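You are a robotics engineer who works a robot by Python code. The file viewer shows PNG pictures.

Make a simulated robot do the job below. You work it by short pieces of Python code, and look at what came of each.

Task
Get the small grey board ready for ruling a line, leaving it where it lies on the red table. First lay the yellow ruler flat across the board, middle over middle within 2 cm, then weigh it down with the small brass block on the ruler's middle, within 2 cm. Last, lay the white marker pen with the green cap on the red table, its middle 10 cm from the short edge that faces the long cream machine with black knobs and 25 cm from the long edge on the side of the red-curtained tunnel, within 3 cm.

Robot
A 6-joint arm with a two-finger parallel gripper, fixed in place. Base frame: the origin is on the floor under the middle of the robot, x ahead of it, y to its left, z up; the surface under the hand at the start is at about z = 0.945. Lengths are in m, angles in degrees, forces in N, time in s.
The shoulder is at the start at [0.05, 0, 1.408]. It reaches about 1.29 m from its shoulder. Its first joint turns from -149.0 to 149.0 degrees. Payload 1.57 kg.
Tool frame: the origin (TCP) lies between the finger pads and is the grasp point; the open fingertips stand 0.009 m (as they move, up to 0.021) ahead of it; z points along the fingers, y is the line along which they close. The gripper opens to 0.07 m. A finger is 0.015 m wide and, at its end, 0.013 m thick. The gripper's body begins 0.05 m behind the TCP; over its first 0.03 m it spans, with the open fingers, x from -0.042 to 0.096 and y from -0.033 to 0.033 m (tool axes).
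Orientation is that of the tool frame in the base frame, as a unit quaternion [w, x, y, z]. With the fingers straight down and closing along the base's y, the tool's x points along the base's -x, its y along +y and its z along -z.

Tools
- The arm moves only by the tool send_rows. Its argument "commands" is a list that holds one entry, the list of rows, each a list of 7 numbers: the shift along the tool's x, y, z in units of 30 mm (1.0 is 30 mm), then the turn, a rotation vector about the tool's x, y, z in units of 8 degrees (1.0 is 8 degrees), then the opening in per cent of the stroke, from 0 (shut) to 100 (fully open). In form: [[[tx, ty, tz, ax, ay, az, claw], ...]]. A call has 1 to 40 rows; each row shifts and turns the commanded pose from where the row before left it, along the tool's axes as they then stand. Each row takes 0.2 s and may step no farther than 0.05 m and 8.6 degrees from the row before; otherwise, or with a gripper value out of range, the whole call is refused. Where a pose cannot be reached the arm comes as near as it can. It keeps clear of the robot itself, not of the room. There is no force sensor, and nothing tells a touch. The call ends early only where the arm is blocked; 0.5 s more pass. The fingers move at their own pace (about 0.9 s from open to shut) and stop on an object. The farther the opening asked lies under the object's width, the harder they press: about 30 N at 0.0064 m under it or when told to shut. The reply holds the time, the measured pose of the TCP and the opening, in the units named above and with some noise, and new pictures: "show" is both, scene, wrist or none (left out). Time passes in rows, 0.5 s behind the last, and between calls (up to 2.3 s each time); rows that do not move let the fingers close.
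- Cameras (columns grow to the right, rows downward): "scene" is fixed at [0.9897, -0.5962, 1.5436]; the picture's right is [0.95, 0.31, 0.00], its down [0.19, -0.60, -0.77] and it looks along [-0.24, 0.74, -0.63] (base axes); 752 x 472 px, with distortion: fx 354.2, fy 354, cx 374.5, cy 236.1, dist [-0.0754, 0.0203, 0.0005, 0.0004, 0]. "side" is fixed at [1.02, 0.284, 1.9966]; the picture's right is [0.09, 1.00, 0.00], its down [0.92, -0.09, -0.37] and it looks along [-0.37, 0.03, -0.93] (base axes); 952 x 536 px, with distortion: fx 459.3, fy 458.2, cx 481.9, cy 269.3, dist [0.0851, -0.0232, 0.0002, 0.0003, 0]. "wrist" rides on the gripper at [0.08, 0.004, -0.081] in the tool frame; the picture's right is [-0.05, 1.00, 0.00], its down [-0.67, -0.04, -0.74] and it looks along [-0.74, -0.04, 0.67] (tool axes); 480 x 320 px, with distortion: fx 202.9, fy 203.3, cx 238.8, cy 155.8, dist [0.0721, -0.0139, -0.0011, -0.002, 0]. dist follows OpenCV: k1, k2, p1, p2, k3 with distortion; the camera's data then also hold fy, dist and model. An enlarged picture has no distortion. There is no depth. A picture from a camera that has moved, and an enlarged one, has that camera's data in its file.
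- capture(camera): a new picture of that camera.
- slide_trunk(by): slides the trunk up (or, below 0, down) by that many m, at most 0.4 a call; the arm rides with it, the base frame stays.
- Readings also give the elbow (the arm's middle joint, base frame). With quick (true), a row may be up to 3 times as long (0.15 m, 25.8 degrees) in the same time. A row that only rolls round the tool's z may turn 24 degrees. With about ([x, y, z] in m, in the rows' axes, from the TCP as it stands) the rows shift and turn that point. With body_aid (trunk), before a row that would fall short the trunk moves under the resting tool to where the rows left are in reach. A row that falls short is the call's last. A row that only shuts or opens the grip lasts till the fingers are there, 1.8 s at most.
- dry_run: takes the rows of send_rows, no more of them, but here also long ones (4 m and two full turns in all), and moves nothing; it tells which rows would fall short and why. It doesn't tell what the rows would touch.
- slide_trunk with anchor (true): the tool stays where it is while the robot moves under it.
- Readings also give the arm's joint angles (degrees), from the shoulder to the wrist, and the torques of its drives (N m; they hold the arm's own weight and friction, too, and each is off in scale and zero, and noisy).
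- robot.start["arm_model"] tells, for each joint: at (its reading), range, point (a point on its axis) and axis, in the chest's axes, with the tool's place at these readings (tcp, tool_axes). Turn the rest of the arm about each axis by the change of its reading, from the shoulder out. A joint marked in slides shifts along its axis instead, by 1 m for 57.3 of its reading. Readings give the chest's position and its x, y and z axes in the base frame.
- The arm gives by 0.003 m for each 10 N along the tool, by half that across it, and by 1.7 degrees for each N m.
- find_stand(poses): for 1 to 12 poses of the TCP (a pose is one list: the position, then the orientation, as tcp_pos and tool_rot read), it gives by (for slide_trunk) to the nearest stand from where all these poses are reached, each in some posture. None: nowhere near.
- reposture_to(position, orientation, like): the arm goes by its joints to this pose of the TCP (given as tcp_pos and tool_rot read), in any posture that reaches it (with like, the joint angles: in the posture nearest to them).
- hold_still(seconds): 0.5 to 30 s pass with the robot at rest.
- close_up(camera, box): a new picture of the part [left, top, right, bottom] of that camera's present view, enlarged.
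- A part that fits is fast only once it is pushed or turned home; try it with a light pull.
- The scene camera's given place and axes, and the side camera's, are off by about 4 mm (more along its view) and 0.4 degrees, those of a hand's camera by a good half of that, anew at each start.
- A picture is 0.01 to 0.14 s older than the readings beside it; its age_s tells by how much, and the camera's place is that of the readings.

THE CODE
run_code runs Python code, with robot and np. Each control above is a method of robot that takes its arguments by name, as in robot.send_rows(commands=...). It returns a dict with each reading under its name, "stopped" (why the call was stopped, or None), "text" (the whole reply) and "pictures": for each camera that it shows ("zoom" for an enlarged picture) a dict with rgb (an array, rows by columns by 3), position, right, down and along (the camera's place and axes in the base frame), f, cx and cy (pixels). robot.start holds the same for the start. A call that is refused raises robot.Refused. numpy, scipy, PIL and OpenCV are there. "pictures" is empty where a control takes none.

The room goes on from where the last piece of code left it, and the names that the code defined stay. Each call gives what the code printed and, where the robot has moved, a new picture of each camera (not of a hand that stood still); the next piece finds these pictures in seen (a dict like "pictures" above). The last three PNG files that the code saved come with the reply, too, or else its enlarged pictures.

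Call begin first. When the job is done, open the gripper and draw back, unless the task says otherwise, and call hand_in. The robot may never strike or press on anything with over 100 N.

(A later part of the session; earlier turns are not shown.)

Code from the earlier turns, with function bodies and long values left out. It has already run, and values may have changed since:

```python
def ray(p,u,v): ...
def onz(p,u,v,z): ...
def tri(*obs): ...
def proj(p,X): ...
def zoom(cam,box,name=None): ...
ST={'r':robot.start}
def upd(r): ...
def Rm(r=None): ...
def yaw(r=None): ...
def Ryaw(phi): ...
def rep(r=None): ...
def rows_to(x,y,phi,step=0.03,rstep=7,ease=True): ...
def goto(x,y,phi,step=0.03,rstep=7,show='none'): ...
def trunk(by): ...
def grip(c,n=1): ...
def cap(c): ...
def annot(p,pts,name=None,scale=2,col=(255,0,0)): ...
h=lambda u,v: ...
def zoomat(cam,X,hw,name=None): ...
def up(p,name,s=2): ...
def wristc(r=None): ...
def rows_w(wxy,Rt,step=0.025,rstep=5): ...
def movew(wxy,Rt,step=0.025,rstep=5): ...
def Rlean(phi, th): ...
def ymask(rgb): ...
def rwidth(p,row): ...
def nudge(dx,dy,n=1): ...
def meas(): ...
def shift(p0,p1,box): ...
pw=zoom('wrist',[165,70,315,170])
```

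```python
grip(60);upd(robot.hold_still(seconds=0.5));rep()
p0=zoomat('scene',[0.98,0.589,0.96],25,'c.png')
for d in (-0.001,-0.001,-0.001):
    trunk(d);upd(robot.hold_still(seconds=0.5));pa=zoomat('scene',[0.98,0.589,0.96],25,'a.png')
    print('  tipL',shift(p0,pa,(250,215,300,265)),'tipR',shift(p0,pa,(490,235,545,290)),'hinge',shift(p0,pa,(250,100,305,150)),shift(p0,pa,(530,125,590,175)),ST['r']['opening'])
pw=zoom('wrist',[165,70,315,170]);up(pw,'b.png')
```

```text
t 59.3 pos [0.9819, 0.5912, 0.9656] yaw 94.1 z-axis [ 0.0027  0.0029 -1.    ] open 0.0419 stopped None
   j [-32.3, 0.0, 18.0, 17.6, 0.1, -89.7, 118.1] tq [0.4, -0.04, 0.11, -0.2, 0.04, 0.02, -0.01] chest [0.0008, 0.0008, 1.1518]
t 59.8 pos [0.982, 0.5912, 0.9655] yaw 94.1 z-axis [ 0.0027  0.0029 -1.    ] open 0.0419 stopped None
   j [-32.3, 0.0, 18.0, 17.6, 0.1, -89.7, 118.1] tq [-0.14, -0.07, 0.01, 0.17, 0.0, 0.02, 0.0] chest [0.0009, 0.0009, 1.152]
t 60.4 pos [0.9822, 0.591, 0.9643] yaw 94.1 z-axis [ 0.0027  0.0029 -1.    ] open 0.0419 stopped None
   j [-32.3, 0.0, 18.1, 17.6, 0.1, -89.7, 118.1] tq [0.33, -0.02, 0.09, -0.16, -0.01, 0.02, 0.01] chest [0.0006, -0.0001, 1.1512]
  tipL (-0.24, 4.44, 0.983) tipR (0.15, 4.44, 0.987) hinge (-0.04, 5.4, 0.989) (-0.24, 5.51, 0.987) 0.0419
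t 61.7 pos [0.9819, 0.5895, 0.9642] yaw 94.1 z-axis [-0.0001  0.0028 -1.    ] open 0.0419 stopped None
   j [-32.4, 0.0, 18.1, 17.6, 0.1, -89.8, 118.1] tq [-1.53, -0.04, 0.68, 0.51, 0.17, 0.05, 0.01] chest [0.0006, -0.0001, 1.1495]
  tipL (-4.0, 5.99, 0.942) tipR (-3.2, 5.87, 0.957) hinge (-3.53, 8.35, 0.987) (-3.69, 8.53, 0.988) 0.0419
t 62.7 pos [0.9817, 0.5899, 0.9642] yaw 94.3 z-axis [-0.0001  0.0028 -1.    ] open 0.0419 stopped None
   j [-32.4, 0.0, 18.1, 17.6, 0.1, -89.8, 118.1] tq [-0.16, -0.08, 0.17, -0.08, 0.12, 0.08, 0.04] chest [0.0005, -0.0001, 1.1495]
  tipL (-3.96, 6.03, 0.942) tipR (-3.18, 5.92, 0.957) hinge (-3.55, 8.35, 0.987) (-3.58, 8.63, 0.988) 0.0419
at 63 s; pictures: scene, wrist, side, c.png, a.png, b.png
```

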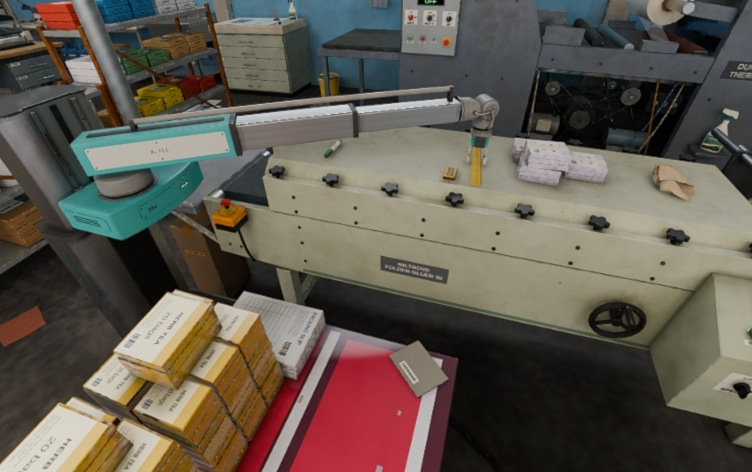

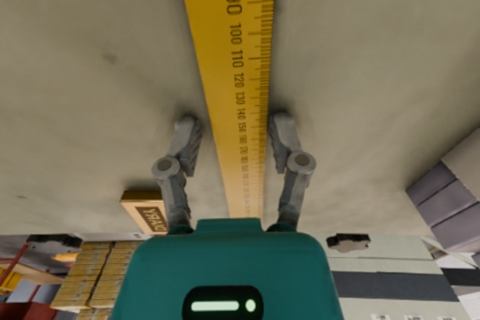

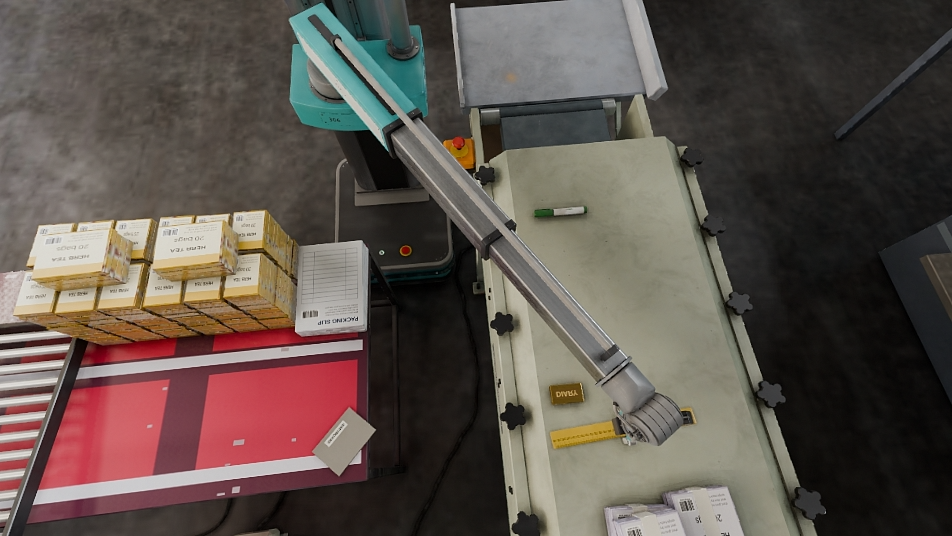

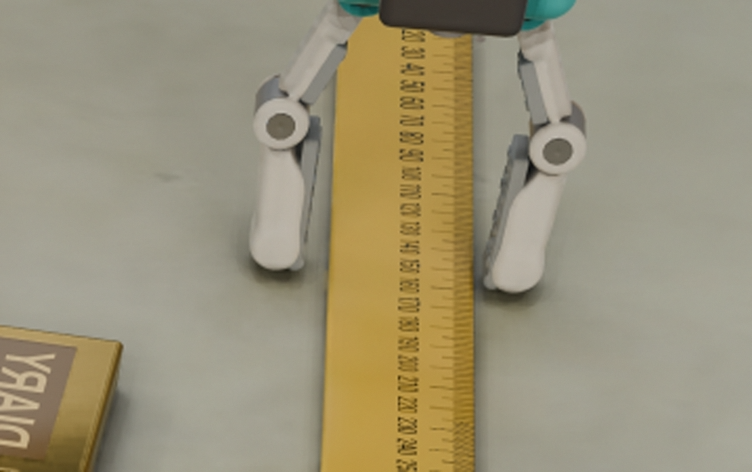

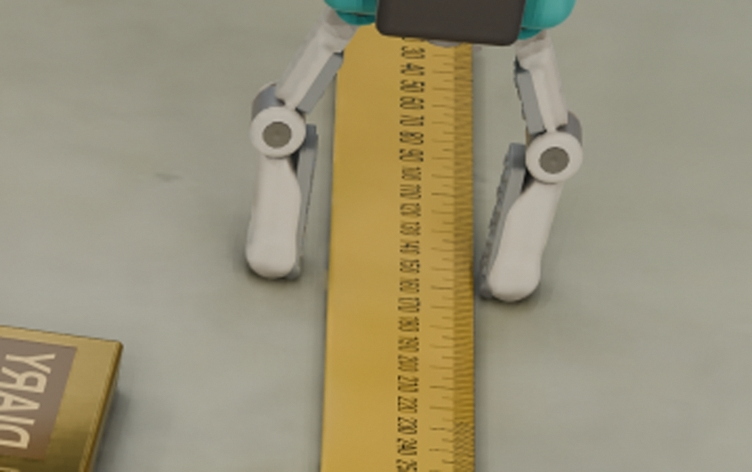

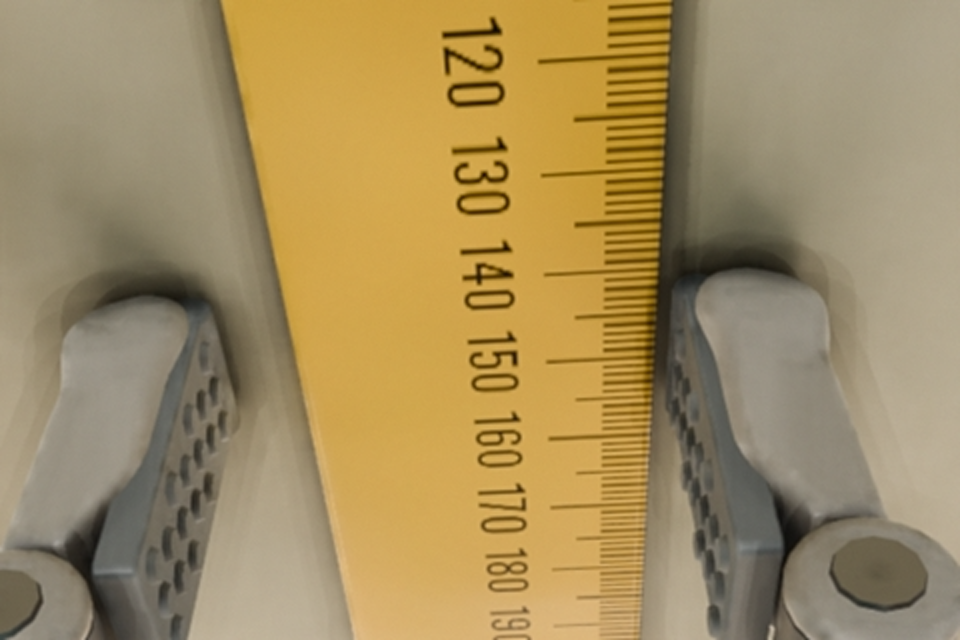

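```python
trunk(0.003)
nudge(0.0015,0.0)
upd(robot.hold_still(seconds=0.5));pa=zoomat('scene',[0.98,0.589,0.96],25,'a.png')
def hs(): 
    pa=zoomat('scene',[0.98,0.589,0.96],25,'a.png')
    print('   hinge',shift(p0,pa,(258,103,303,148)),shift(p0,pa,(535,128,580,173)),ST['r']['opening']);return pa
hs()
for d in (-0.003,-0.0015):
    trunk(d);upd(robot.hold_still(seconds=0.5));hs()
pw=zoom('wrist',[165,70,315,170]);up(pw,'b.png')
```

```text
t 63.9 pos [0.9821, 0.5913, 0.9649] yaw 94.1 z-axis [ 0.0027  0.0029 -1.    ] open 0.0419 stopped None
   j [-32.4, 0.0, 18.1, 17.6, 0.1, -89.7, 118.1] tq [-0.09, -0.02, -0.03, -0.11, 0.0, 0.11, 0.02] chest [0.0005, 0.0003, 1.151]
t 64.3 pos [0.9834, 0.5915, 0.9658] yaw 94.1 z-axis [ 0.0027  0.0029 -1.    ] open 0.0419 stopped None
   j [-32.3, 0.0, 18.1, 17.7, 0.1, -89.7, 118.1] tq [0.18, -0.05, -0.25, -0.3, 0.04, 0.01, -0.02] chest [0.0007, 0.0003, 1.1527]
   hinge (4.85, 1.51, 0.986) (5.1, 1.55, 0.987) 0.0419
t 65.4 pos [0.9844, 0.5906, 0.9634] yaw 94.1 z-axis [ 0.0027  0.0029 -1.    ] open 0.0427 stopped None
   j [-32.3, 0.0, 18.1, 17.7, 0.1, -89.8, 118.1] tq [0.31, -0.07, -0.55, -0.67, -0.05, -0.16, 0.0] chest [-0.0009, 0.0002, 1.1472]
   hinge (1.08, 10.26, 0.992) (3.13, 10.89, 0.995) 0.0427
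t 66.8 pos [0.984, 0.5906, 0.9634] yaw 94.1 z-axis [ 0.0027  0.0029 -1.    ] open 0.0426 stopped None
   j [-32.3, 0.0, 18.1, 17.7, 0.1, -89.8, 118.1] tq [0.58, -0.03, -1.89, -1.82, -0.01, -0.17, 0.0] chest [-0.0018, -0.0018, 1.1468]
   hinge (-0.62, 10.64, 0.985) (0.74, 10.95, 0.994) 0.0426
at 67 s; pictures: scene, wrist, side, a.png, b.png
```

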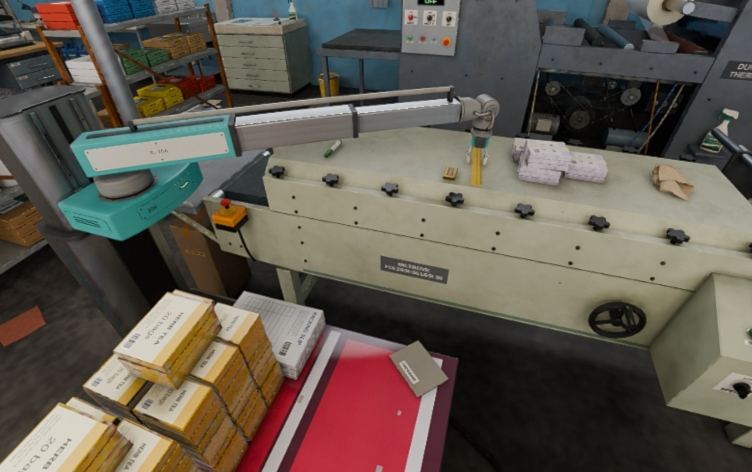

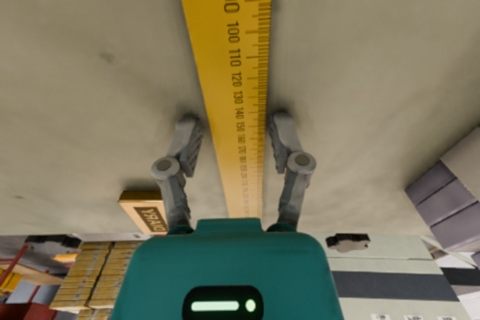

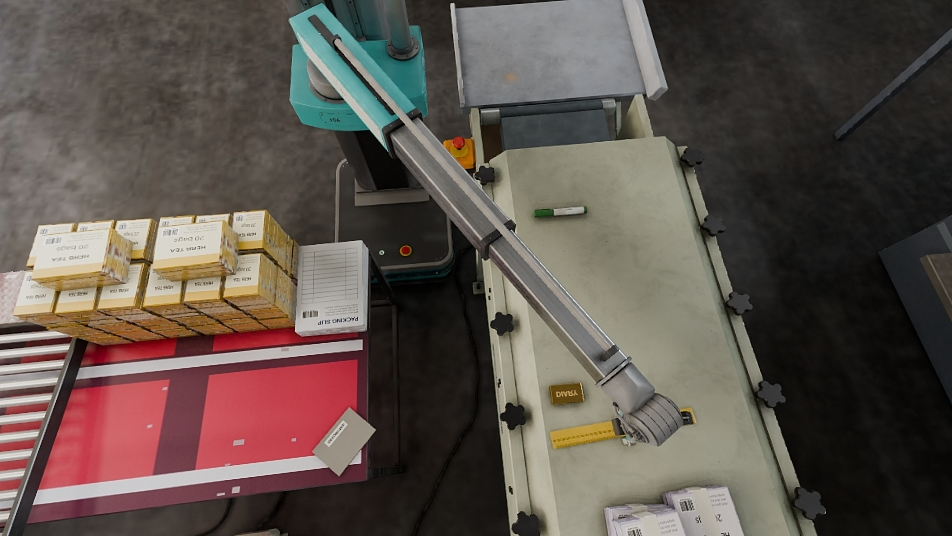

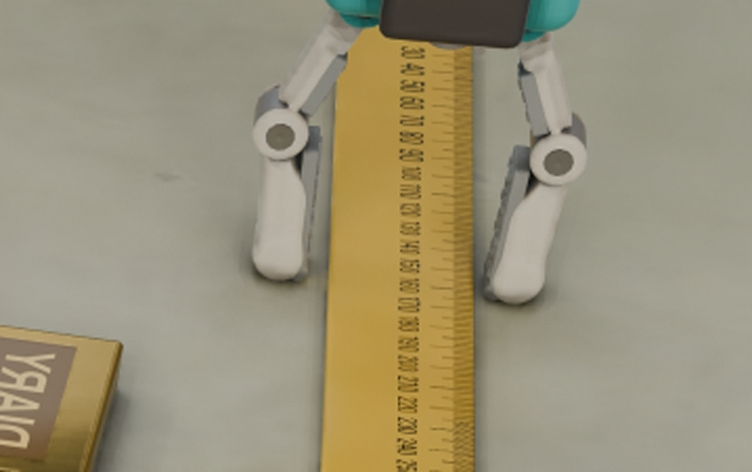

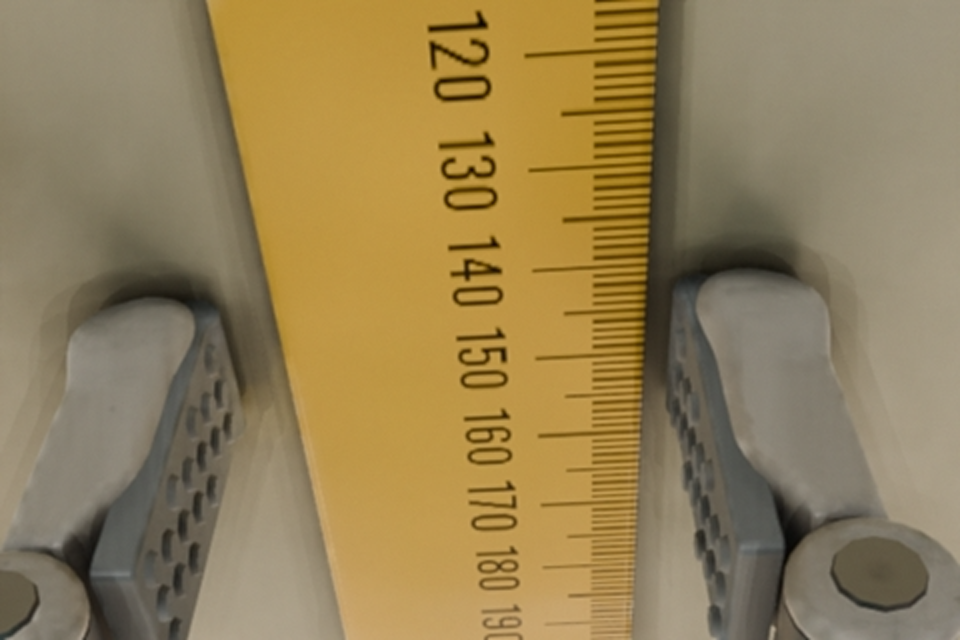

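```python
trunk(0.002);upd(robot.hold_still(seconds=0.5));hs()
grip(53);hs()
grip(44);upd(robot.hold_still(seconds=0.5));rep()
pa=zoomat('scene',[0.98,0.589,0.96],25,'a.png')
pw=zoom('wrist',[165,70,315,170]);up(pw,'b.png')
```

```text
t 68.3 pos [0.9845, 0.5907, 0.9634] yaw 94.1 z-axis [-0.0015  0.0014 -1.    ] open 0.042 stopped None
   j [-32.3, 0.0, 18.1, 17.7, 0.1, -90.1, 118.1] tq [-0.07, -0.06, 0.49, 0.39, 0.06, 0.29, 0.0] chest [-0.0003, -0.0005, 1.149]
   hinge (3.83, 10.25, 0.993) (3.26, 11.48, 0.981) 0.042
t 69.5 pos [0.982, 0.5905, 0.9646] yaw 94.1 z-axis [ 0.0014  0.0015 -1.    ] open 0.0347 stopped None
   j [-32.3, 0.0, 18.1, 17.7, 0.1, -90.0, 118.1] tq [0.55, -0.02, -1.1, -0.84, -0.01, -0.19, 0.01] chest [-0.0013, -0.0012, 1.1495]
   hinge (15.39, 11.7, 0.982) (-15.89, 9.51, 0.985) 0.0347
t 70.5 pos [0.9817, 0.5905, 0.9648] yaw 94.1 z-axis [ 0.0014  0.0015 -1.    ] open 0.0342 stopped None
   j [-32.3, 0.0, 18.1, 17.7, 0.1, -90.0, 118.1] tq [0.82, -0.06, -0.07, -0.29, -0.07, -0.04, 0.01] chest [-0.0016, -0.0014, 1.1493]
t 71.0 pos [0.9817, 0.5905, 0.9648] yaw 94.1 z-axis [ 0.0014  0.0015 -1.    ] open 0.0342 stopped None
   j [-32.3, 0.0, 18.1, 17.7, 0.1, -90.0, 118.1] tq [0.84, -0.07, -0.13, -0.31, -0.11, -0.03, 0.01] chest [-0.0016, -0.0014, 1.1493]
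at 71 s; pictures: scene, wrist, side, a.png, b.png
```

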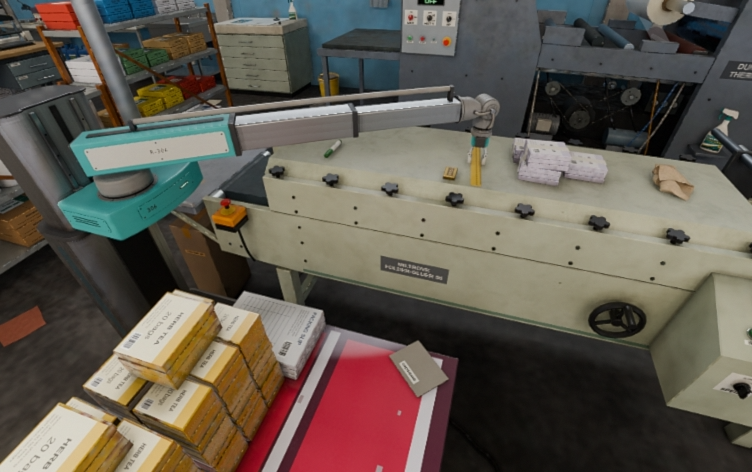

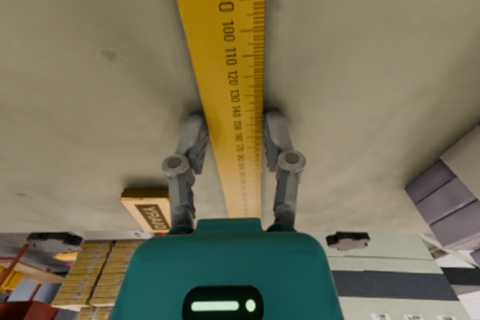

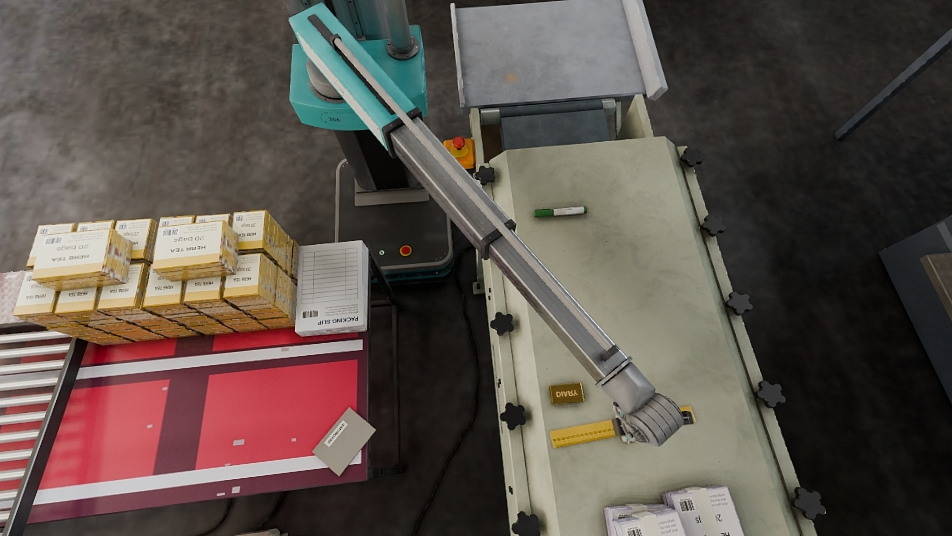

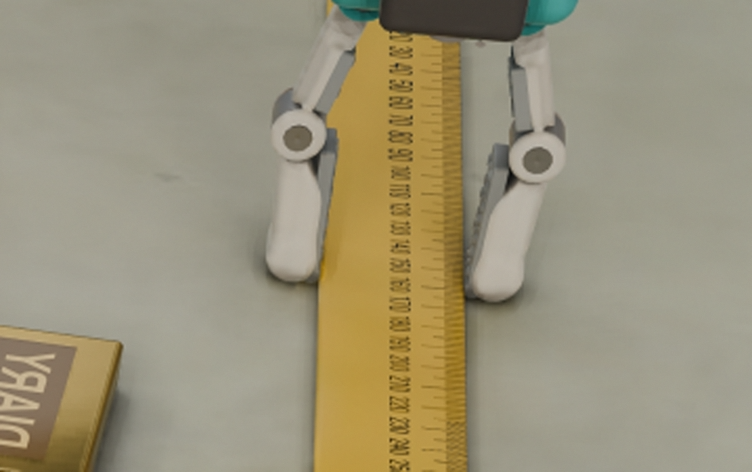

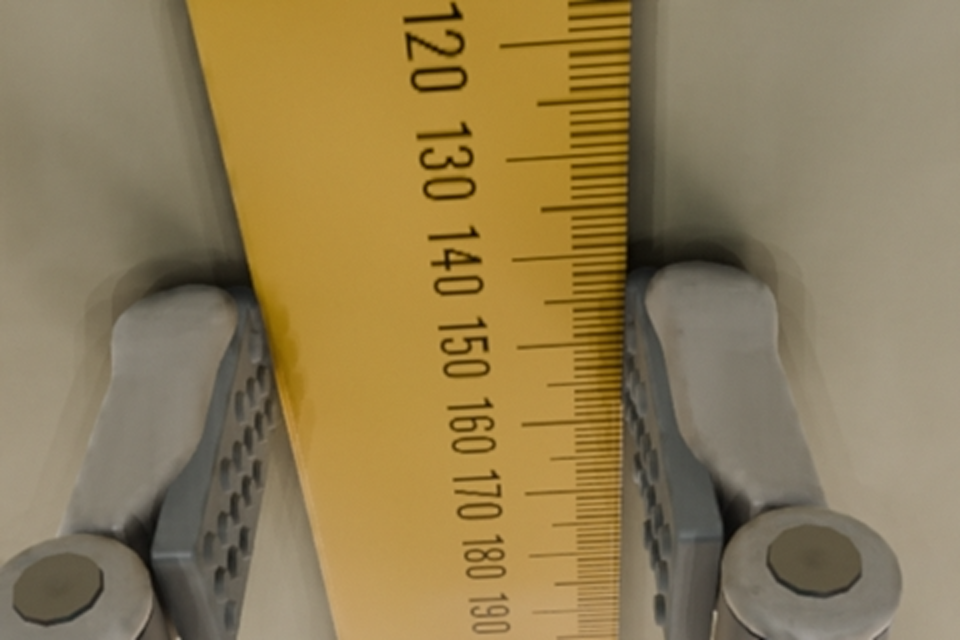

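```python
pw0=pw
trunk(0.006)
trunk(0.008);upd(robot.hold_still(seconds=1.0));rep()
pw=zoom('wrist',[165,70,315,170]);up(pw,'b.png')
print(shift(pw0,pw,(200,50,300,250)))
pa=zoomat('scene',[0.98,0.589,0.97],45,'a.png')
```

```text
t 71.8 pos [0.985, 0.5915, 0.968] yaw 94.1 z-axis [ 0.0014  0.0015 -1.    ] open 0.0342 stopped None
   j [-32.3, 0.0, 18.1, 17.7, 0.1, -90.0, 118.1] tq [0.19, 0.0, -0.19, 0.08, 0.0, -0.06, 0.0] chest [0.0018, 0.0011, 1.1551]
t 72.4 pos [0.9837, 0.5919, 0.9782] yaw 94.1 z-axis [ 0.0014  0.0015 -1.    ] open 0.0342 stopped None
   j [-32.3, 0.0, 18.1, 17.7, 0.1, -90.0, 118.1] tq [0.1, -0.05, 0.24, 0.23, 0.01, 0.02, 0.01] chest [0.0004, 0.0005, 1.1642]
t 73.4 pos [0.9837, 0.5919, 0.9778] yaw 94.1 z-axis [ 0.0014  0.0015 -1.    ] open 0.0342 stopped None
   j [-32.3, 0.0, 18.1, 17.7, 0.1, -90.0, 118.1] tq [0.08, -0.1, -0.21, -0.26, 0.02, 0.01, 0.01] chest [0.0004, 0.0005, 1.1639]
(-0.02, -0.04, 0.997)
at 73 s; pictures: scene, wrist, side, b.png, a.png
```

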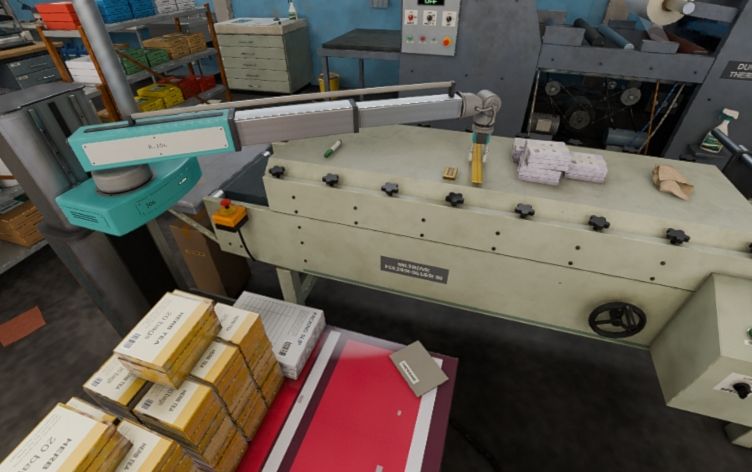

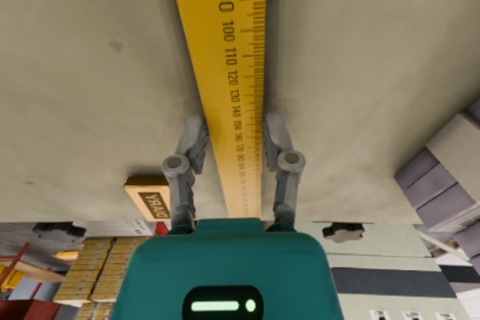

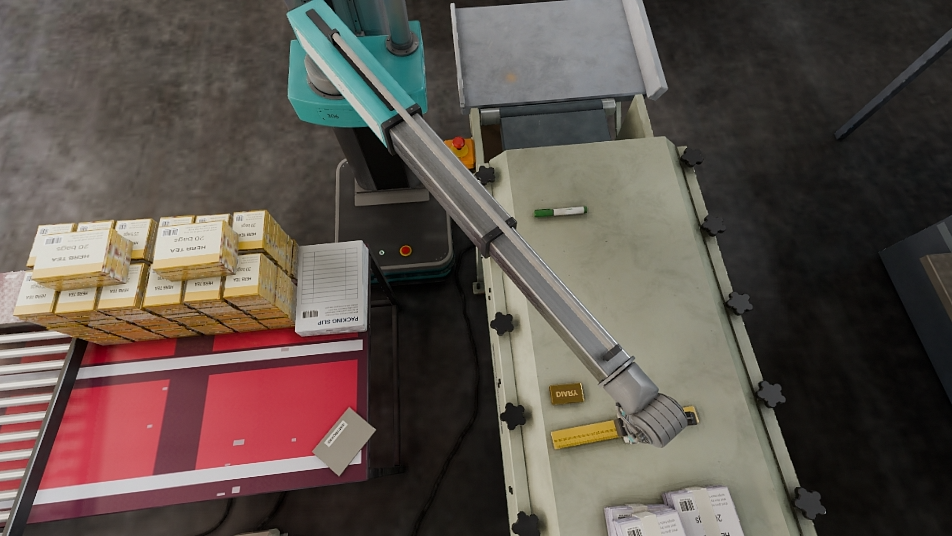

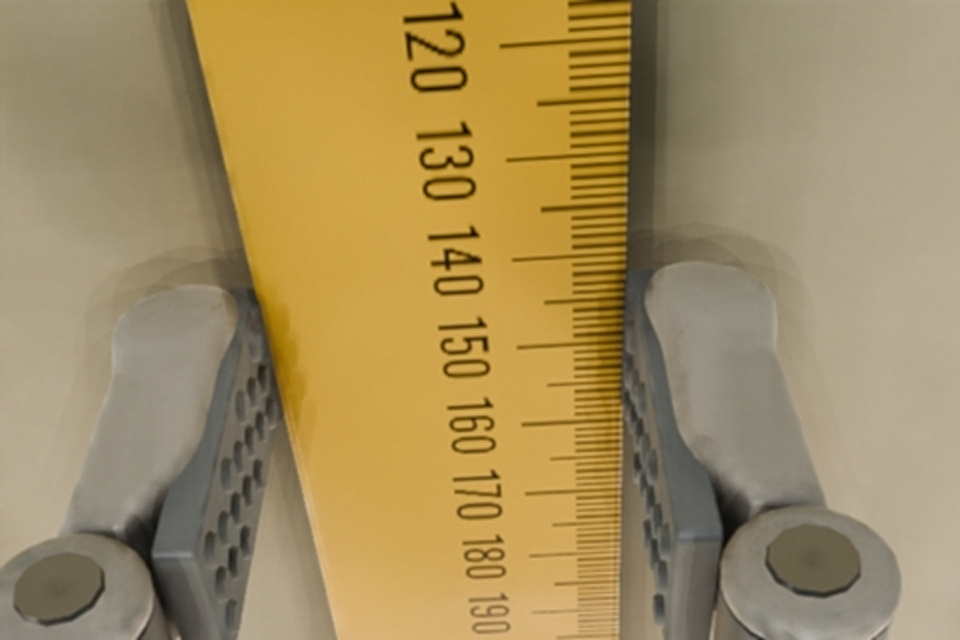

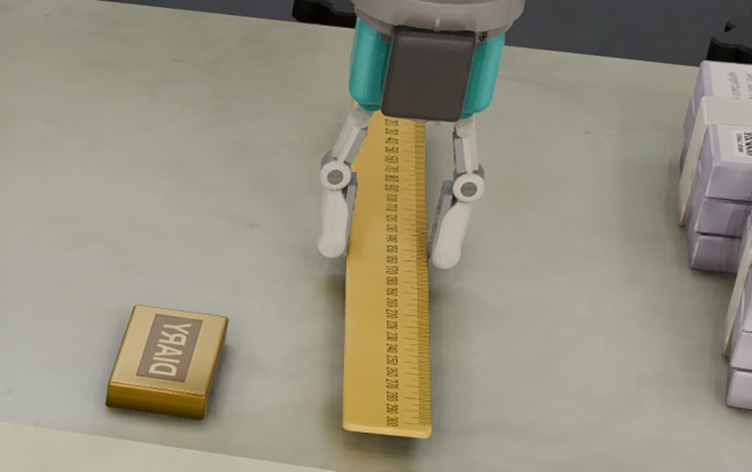

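```python
def held():
    pw=zoom('wrist',[165,70,315,170]);s=shift(pw0,pw,(200,50,300,250));print('  held',s,ST['r']['opening']);return s
trunk(0.04);s=held()
goto(0.97,0.50,94.1,step=0.015);s=held()
if abs(s[1])<2 and s[2]>0.8:
    goto(0.945,-0.075,48.2,step=0.018,rstep=3);held()
zb_side=zoom('side',[250,340,450,520],'a.png')
```

```text
t 74.6 pos [0.9844, 0.5907, 1.0154] yaw 94.1 z-axis [ 0.0014  0.0015 -1.    ] open 0.0342 stopped None
   j [-32.3, 0.0, 18.1, 17.7, 0.1, -90.0, 118.1] tq [-0.3, -0.06, -0.51, -0.57, 0.02, -0.03, 0.02] chest [0.0005, 0.0002, 1.201]
  held (-0.02, -0.04, 0.994) 0.0342
t 76.9 pos [0.9692, 0.5006, 1.0176] yaw 94.1 z-axis [ 0.0014  0.0015 -1.    ] open 0.0339 stopped None
   j [-28.5, 0.0, 16.4, 16.0, 0.1, -90.0, 114.3] tq [-0.23, -0.03, 0.31, 0.24, 0.03, -0.05, -0.01] chest [0.0008, 0.0006, 1.2035]
  held (-0.01, -0.03, 0.995) 0.0339
t 83.4 pos [0.95, 0.0167, 1.0174] yaw 55.9 z-axis [-0.0019  0.0035 -1.    ] open 0.0339 stopped None
   j [-1.0, 0.0, 12.2, 11.9, 0.2, -90.1, 125.0] tq [0.06, -0.05, 0.42, 0.29, -0.02, 0.0, -0.01] chest [0.0007, 0.0005, 1.2036]
  held (0.01, -0.03, 0.943) 0.0339
at 83 s; pictures: scene, wrist, side, a.png
```

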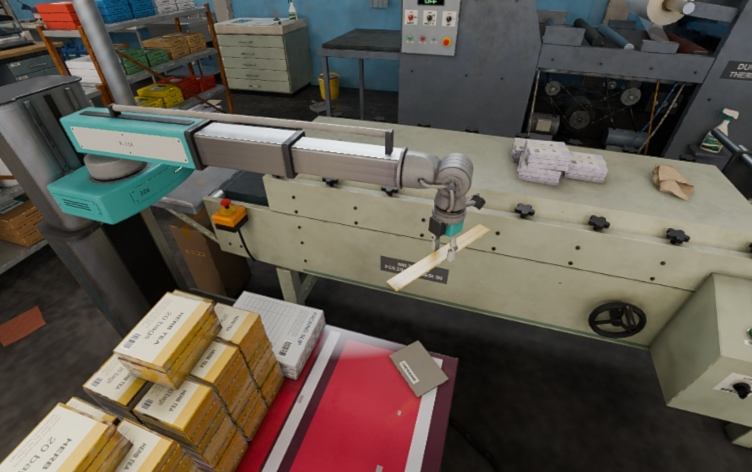

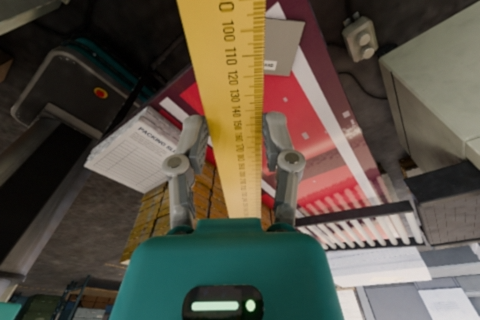

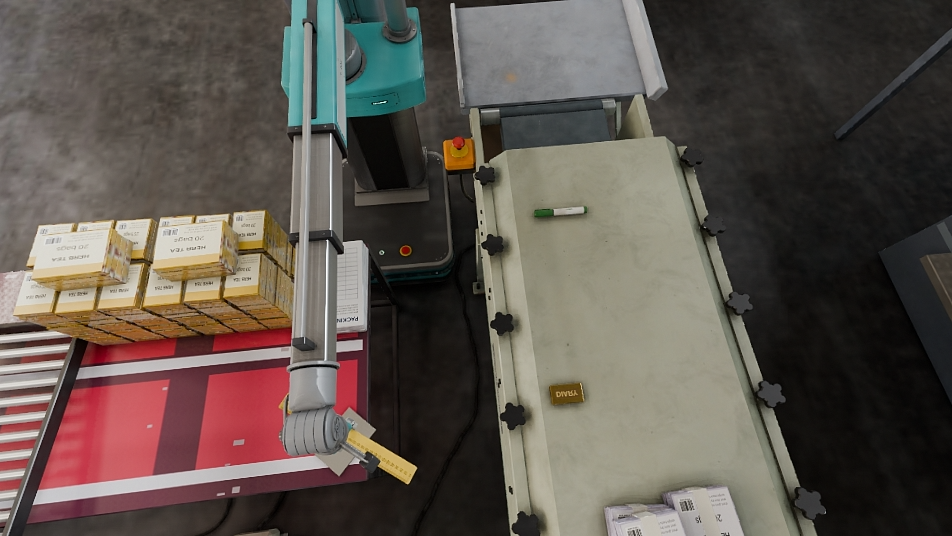

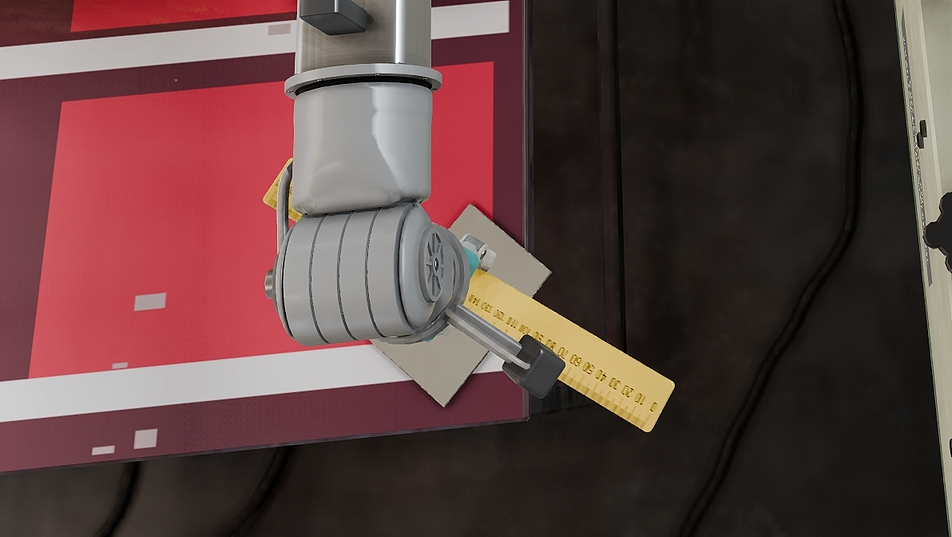

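```python
print(ST['r']['text'])
print(robot.dry_run(commands=[rows_w([0.945,-0.075],Ryaw(48.2),0.015,3)])['text'])
```

```text
clock: 83.4
tcp_pos: [0.95, 0.0167, 1.0174]
tool_rot: [-0.002, 0.883, 0.469, 0.0]
opening: 0.0339
joint angles: [-1.0, 0.0, 12.2, 11.9, 0.2, -90.1, 125.0]
joint torques: [0.06, -0.05, 0.42, 0.29, -0.02, 0.0, -0.01]
elbow: [0.8493, 0.0142, 1.2049]
out of reach, approached as far as the arm can: row 30 (row 30: the arm can't take that pose from this posture; short by 0.009 m and 1.0 degrees)
joints allow a turn about the tool's z of: [40.0, -290.0]
trunk travel left (down, up): [-0.698, 0.272]
chest position: [0.0007, 0.0005, 1.2036]
chest axes: [[1.0, 0.0, -0.0002], [0.0, 1.0, 0.0001], [0.0002, -0.0001, 1.0]]
every row is in reach
at 83 s; pictures: scene, wrist, side
```

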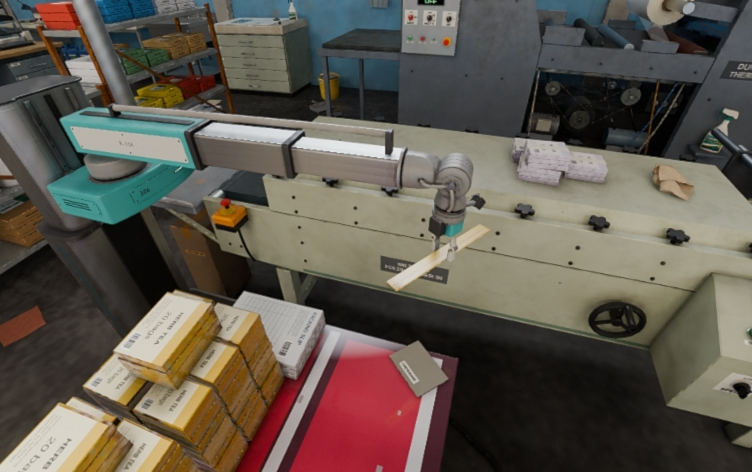

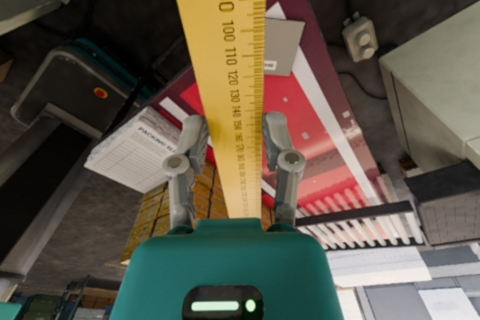

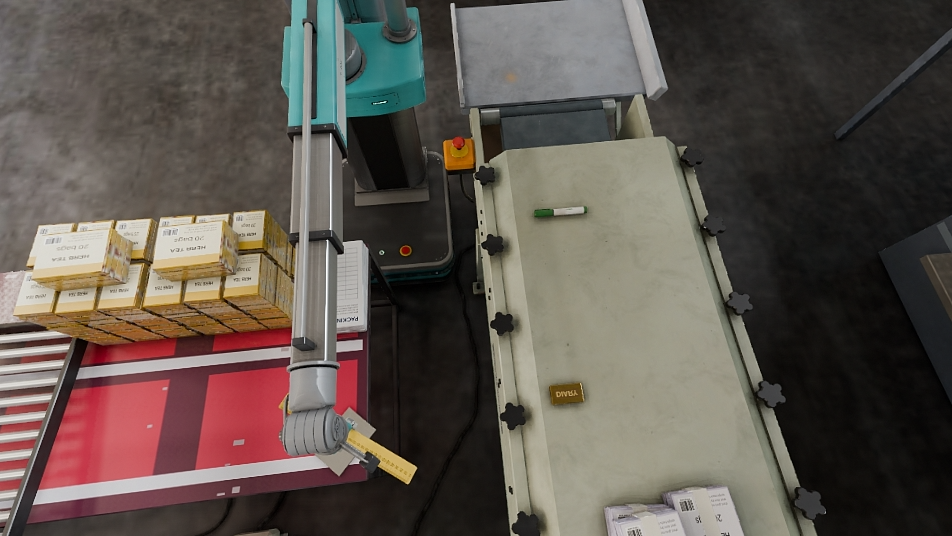

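```python
movew([0.945,-0.075],Ryaw(48.2),0.015,3);held()
trunk(-0.12);held()
trunk(-0.10);held()
zoom('scene',[20,120,300,296],'a.png');zoom('side',[280,20,520,200],'b.png');
```

```text
t 85.6 pos [0.9443, -0.0742, 1.0161] yaw 48.2 z-axis [ 0.001   0.0026 -1.    ] open 0.0339 stopped None
   j [4.8, 0.0, 12.1, 11.8, 0.1, -90.0, 127.0] tq [0.43, -0.06, 0.35, 0.27, -0.03, 0.04, -0.03] chest [0.0007, 0.0006, 1.2036]
  held (0.02, -0.03, 0.912) 0.0339
t 87.3 pos [0.9445, -0.0748, 0.8958] yaw 48.2 z-axis [-0.0008  0.0018 -1.    ] open 0.0339 stopped None
   j [4.8, 0.0, 12.1, 11.8, 0.1, -90.0, 127.0] tq [0.21, -0.08, -0.01, 0.06, 0.03, -0.03, 0.01] chest [0.0015, -0.0001, 1.0821]
  held (0.01, -0.07, 0.92) 0.0339
t 89.0 pos [0.9448, -0.0745, 0.7972] yaw 48.2 z-axis [-0.0008  0.0018 -1.    ] open 0.0339 stopped None
   j [4.8, 0.0, 12.1, 11.8, 0.1, -90.0, 127.0] tq [-0.09, -0.05, -0.13, -0.13, 0.0, 0.04, 0.02] chest [-0.0003, 0.0004, 0.9827]
  held (0.02, -0.03, 0.941) 0.0339
at 89 s; pictures: scene, wrist, side, a.png, b.png
```

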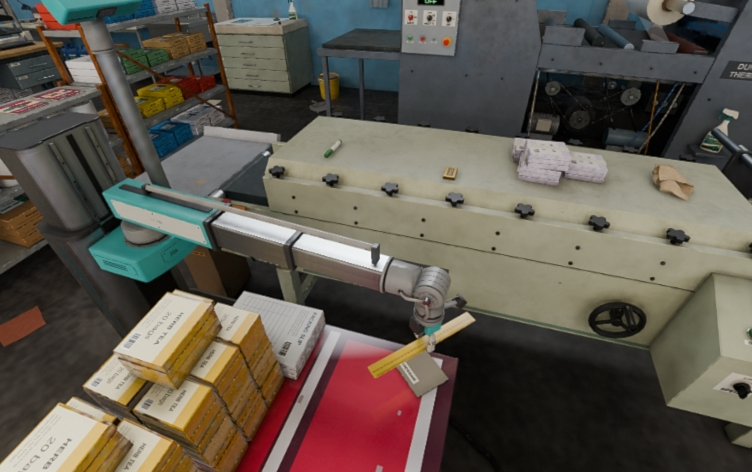

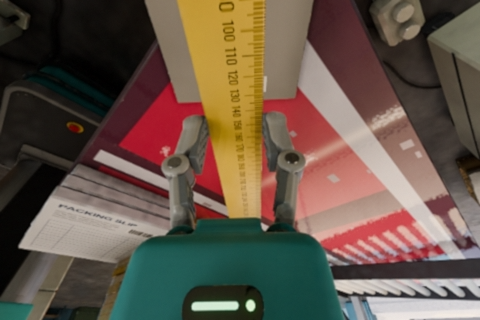

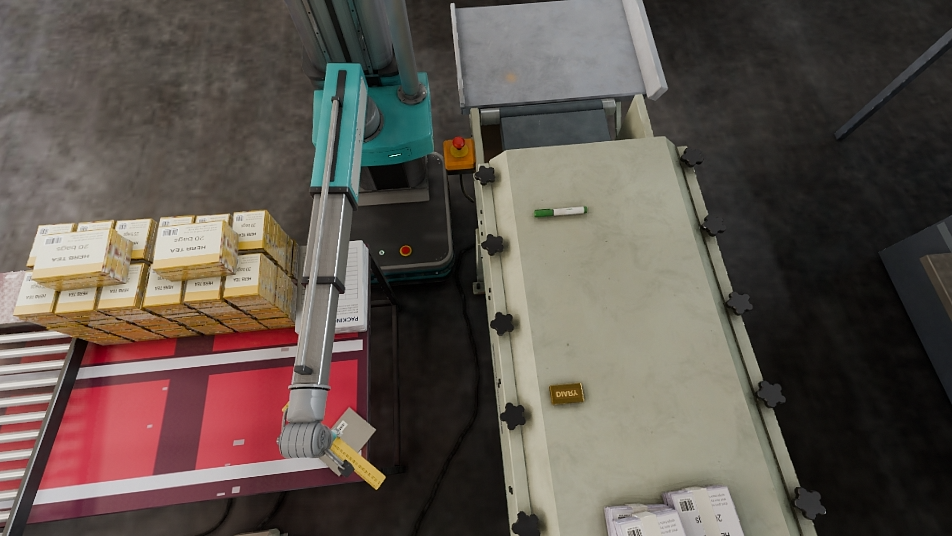

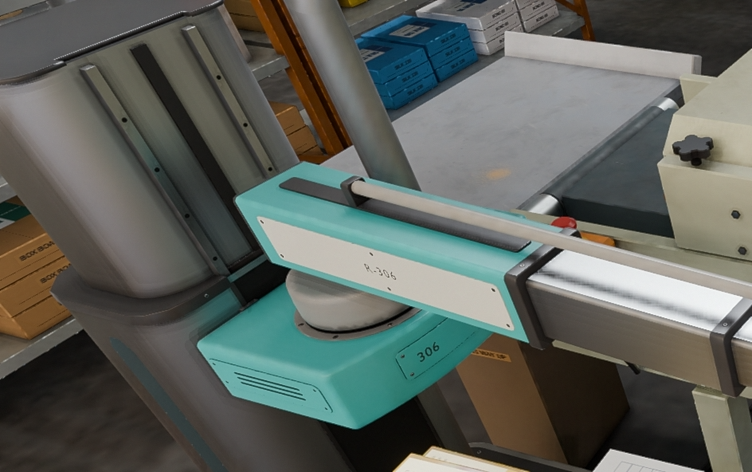

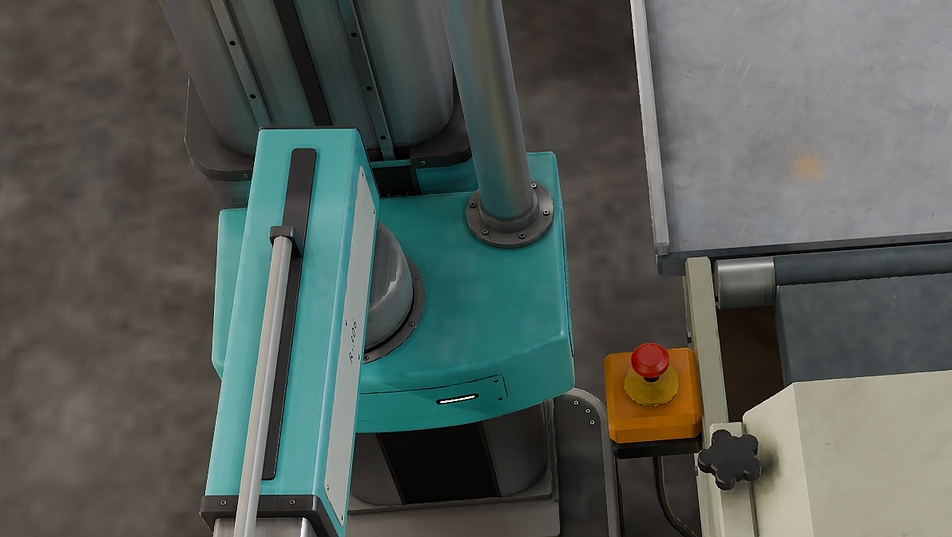

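```python
trunk(0.712-ST['r']['tcp_pos'][2]);upd(robot.hold_still(seconds=0.5));held()
za=zoom('scene',[350,315,490,420],'a.png');zc=zoom('side',[270,380,420,500],'c.png')
```

```text
t 90.5 pos [0.9453, -0.0755, 0.7123] yaw 48.2 z-axis [-0.0008  0.0018 -1.    ] open 0.0339 stopped None
   j [4.8, 0.0, 12.2, 11.8, 0.1, -90.0, 127.0] tq [-0.11, -0.08, -0.23, -0.17, 0.0, 0.06, 0.0] chest [-0.0008, -0.0003, 0.8982]
  held (0.03, -0.03, 0.969) 0.0339
at 91 s; pictures: scene, wrist, side, a.png, c.png
```

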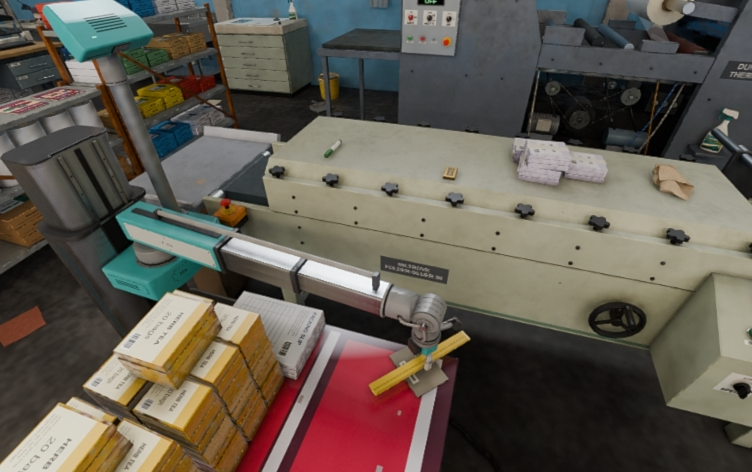

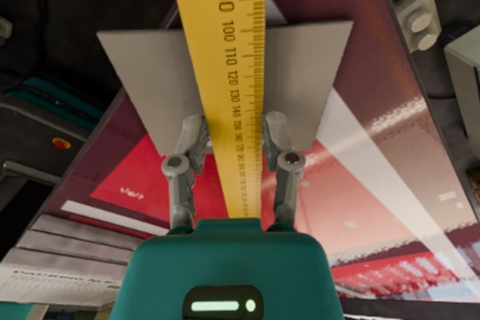

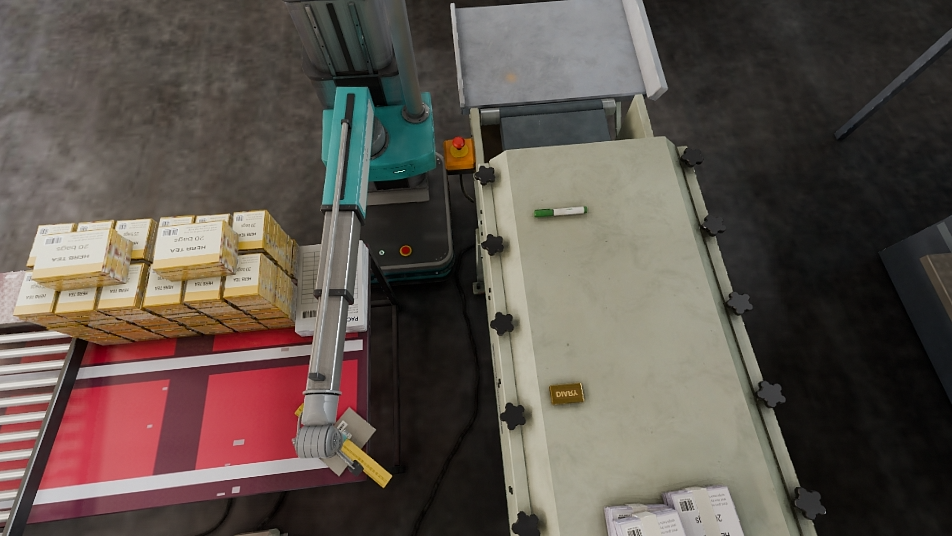

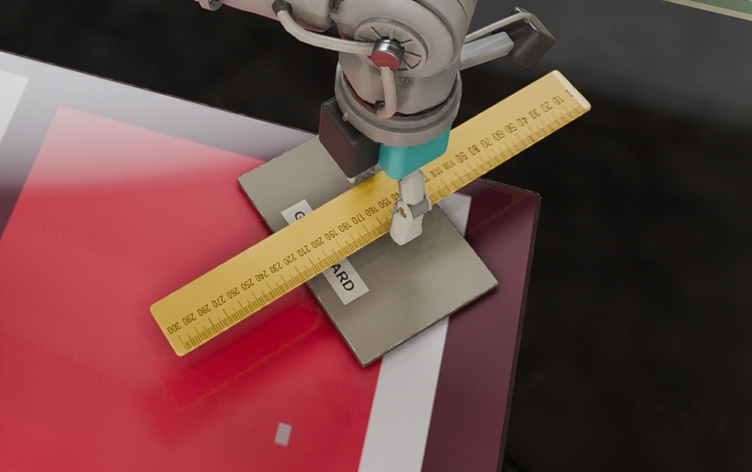

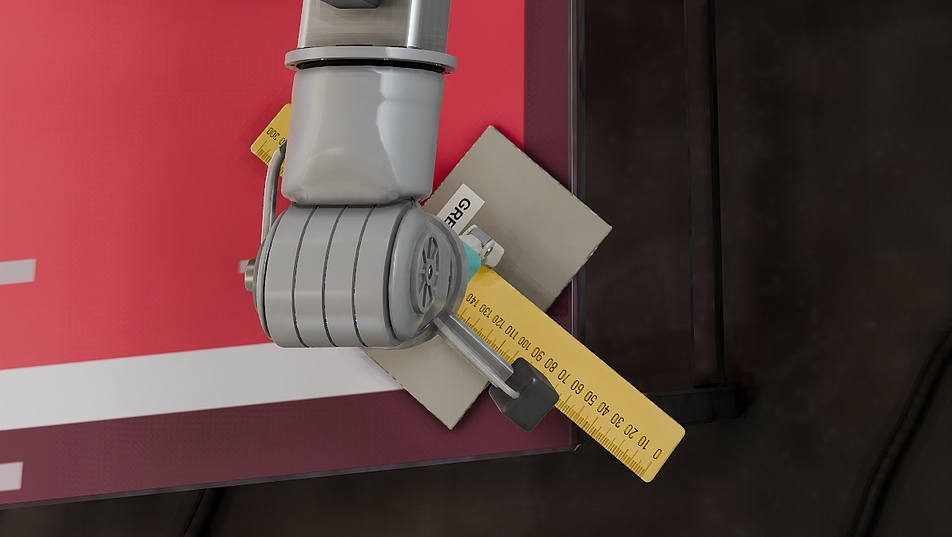

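```python
Q=[]
for a,b in [((288,102),(149,307)),((249,148),(180,358)),((648,484),(593,108)),((687,430),(556,68))]:
    t=tri((zc,*a),(za,*b));print(t);Q.append(t[0])
Q=np.array(Q);print('ruler',Q.mean(0))
B=[]
for a,b in [((491,124),(237,180)),((451,429),(498,284))]:
    t=tri((zc,*a),(za,*b));print(t);B.append(t[0])
print('board',np.mean(B,0))
w=seen['wrist']
for z in (0.660,0.665,0.67):
    P=[onz(w,*uv,z) for uv in [(97,32),(353,20),(311,151)]];print(z,P,np.linalg.norm(P[0]-P[1]),(P[0]+P[2])/2)
```

```text
(array([ 0.8397, -0.1806,  0.6991]), [0.0004, 0.0004])
(array([ 0.8648, -0.2028,  0.6979]), [0.0011, 0.0011])
(array([1.0684, 0.0317, 0.7008]), [0.0008, 0.0008])
(array([1.0423, 0.0544, 0.702 ]), [0.0005, 0.0005])
ruler [ 0.9538 -0.0743  0.6999]
(array([ 0.8603, -0.0675,  0.6672]), [0.0008, 0.0008])
(array([ 1.0298, -0.0878,  0.6697]), [0.0007, 0.0007])
board [ 0.9451 -0.0777  0.6684]
0.66 [array([0.9145, 0.0084, 0.66  ]), array([ 1.0196, -0.0871,  0.66  ]), array([ 0.9505, -0.1645,  0.66  ])] 0.14203009846727147 [ 0.9325 -0.0781  0.66  ]
0.665 [array([0.9178, 0.0074, 0.665 ]), array([ 1.0189, -0.0845,  0.665 ]), array([ 0.9524, -0.1589,  0.665 ])] 0.136637915533814 [ 0.9351 -0.0757  0.665 ]
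0.67 [array([0.9211, 0.0065, 0.67  ]), array([ 1.0182, -0.0818,  0.67  ]), array([ 0.9544, -0.1534,  0.67  ])] 0.13124573260035632 [ 0.9377 -0.0734  0.67  ]
at 91 s; pictures: none, as the robot has not moved
```

```python
nudge(-0.0085,-0.003,n=3)
trunk(0.690-ST['r']['tcp_pos'][2]);upd(robot.hold_still(seconds=0.5));held()
def zz(name=None): return zoomat('scene',[0.95,-0.078,0.68],30,name)
q0=zz('a.png')
up(cap('wrist'),'b.png')
```

```text
t 91.9 pos [0.9363, -0.0778, 0.7127] yaw 48.2 z-axis [-0.0008  0.0018 -1.    ] open 0.0339 stopped None
   j [5.0, 0.0, 11.9, 11.6, 0.1, -90.0, 126.8] tq [0.42, -0.05, 0.19, 0.28, -0.02, -0.02, -0.01] chest [-0.0008, -0.0003, 0.8983]
t 92.6 pos [0.9349, -0.0772, 0.6884] yaw 48.2 z-axis [-0.0008  0.0018 -1.    ] open 0.0339 stopped None
   j [5.0, 0.0, 11.9, 11.6, 0.1, -90.0, 126.7] tq [0.39, -0.02, -0.44, -0.4, 0.0, 0.05, -0.02] chest [0.0003, 0.0008, 0.8748]
  held (0.03, -0.03, 0.966) 0.0339
at 93 s; pictures: scene, wrist, side, a.png, b.png
```

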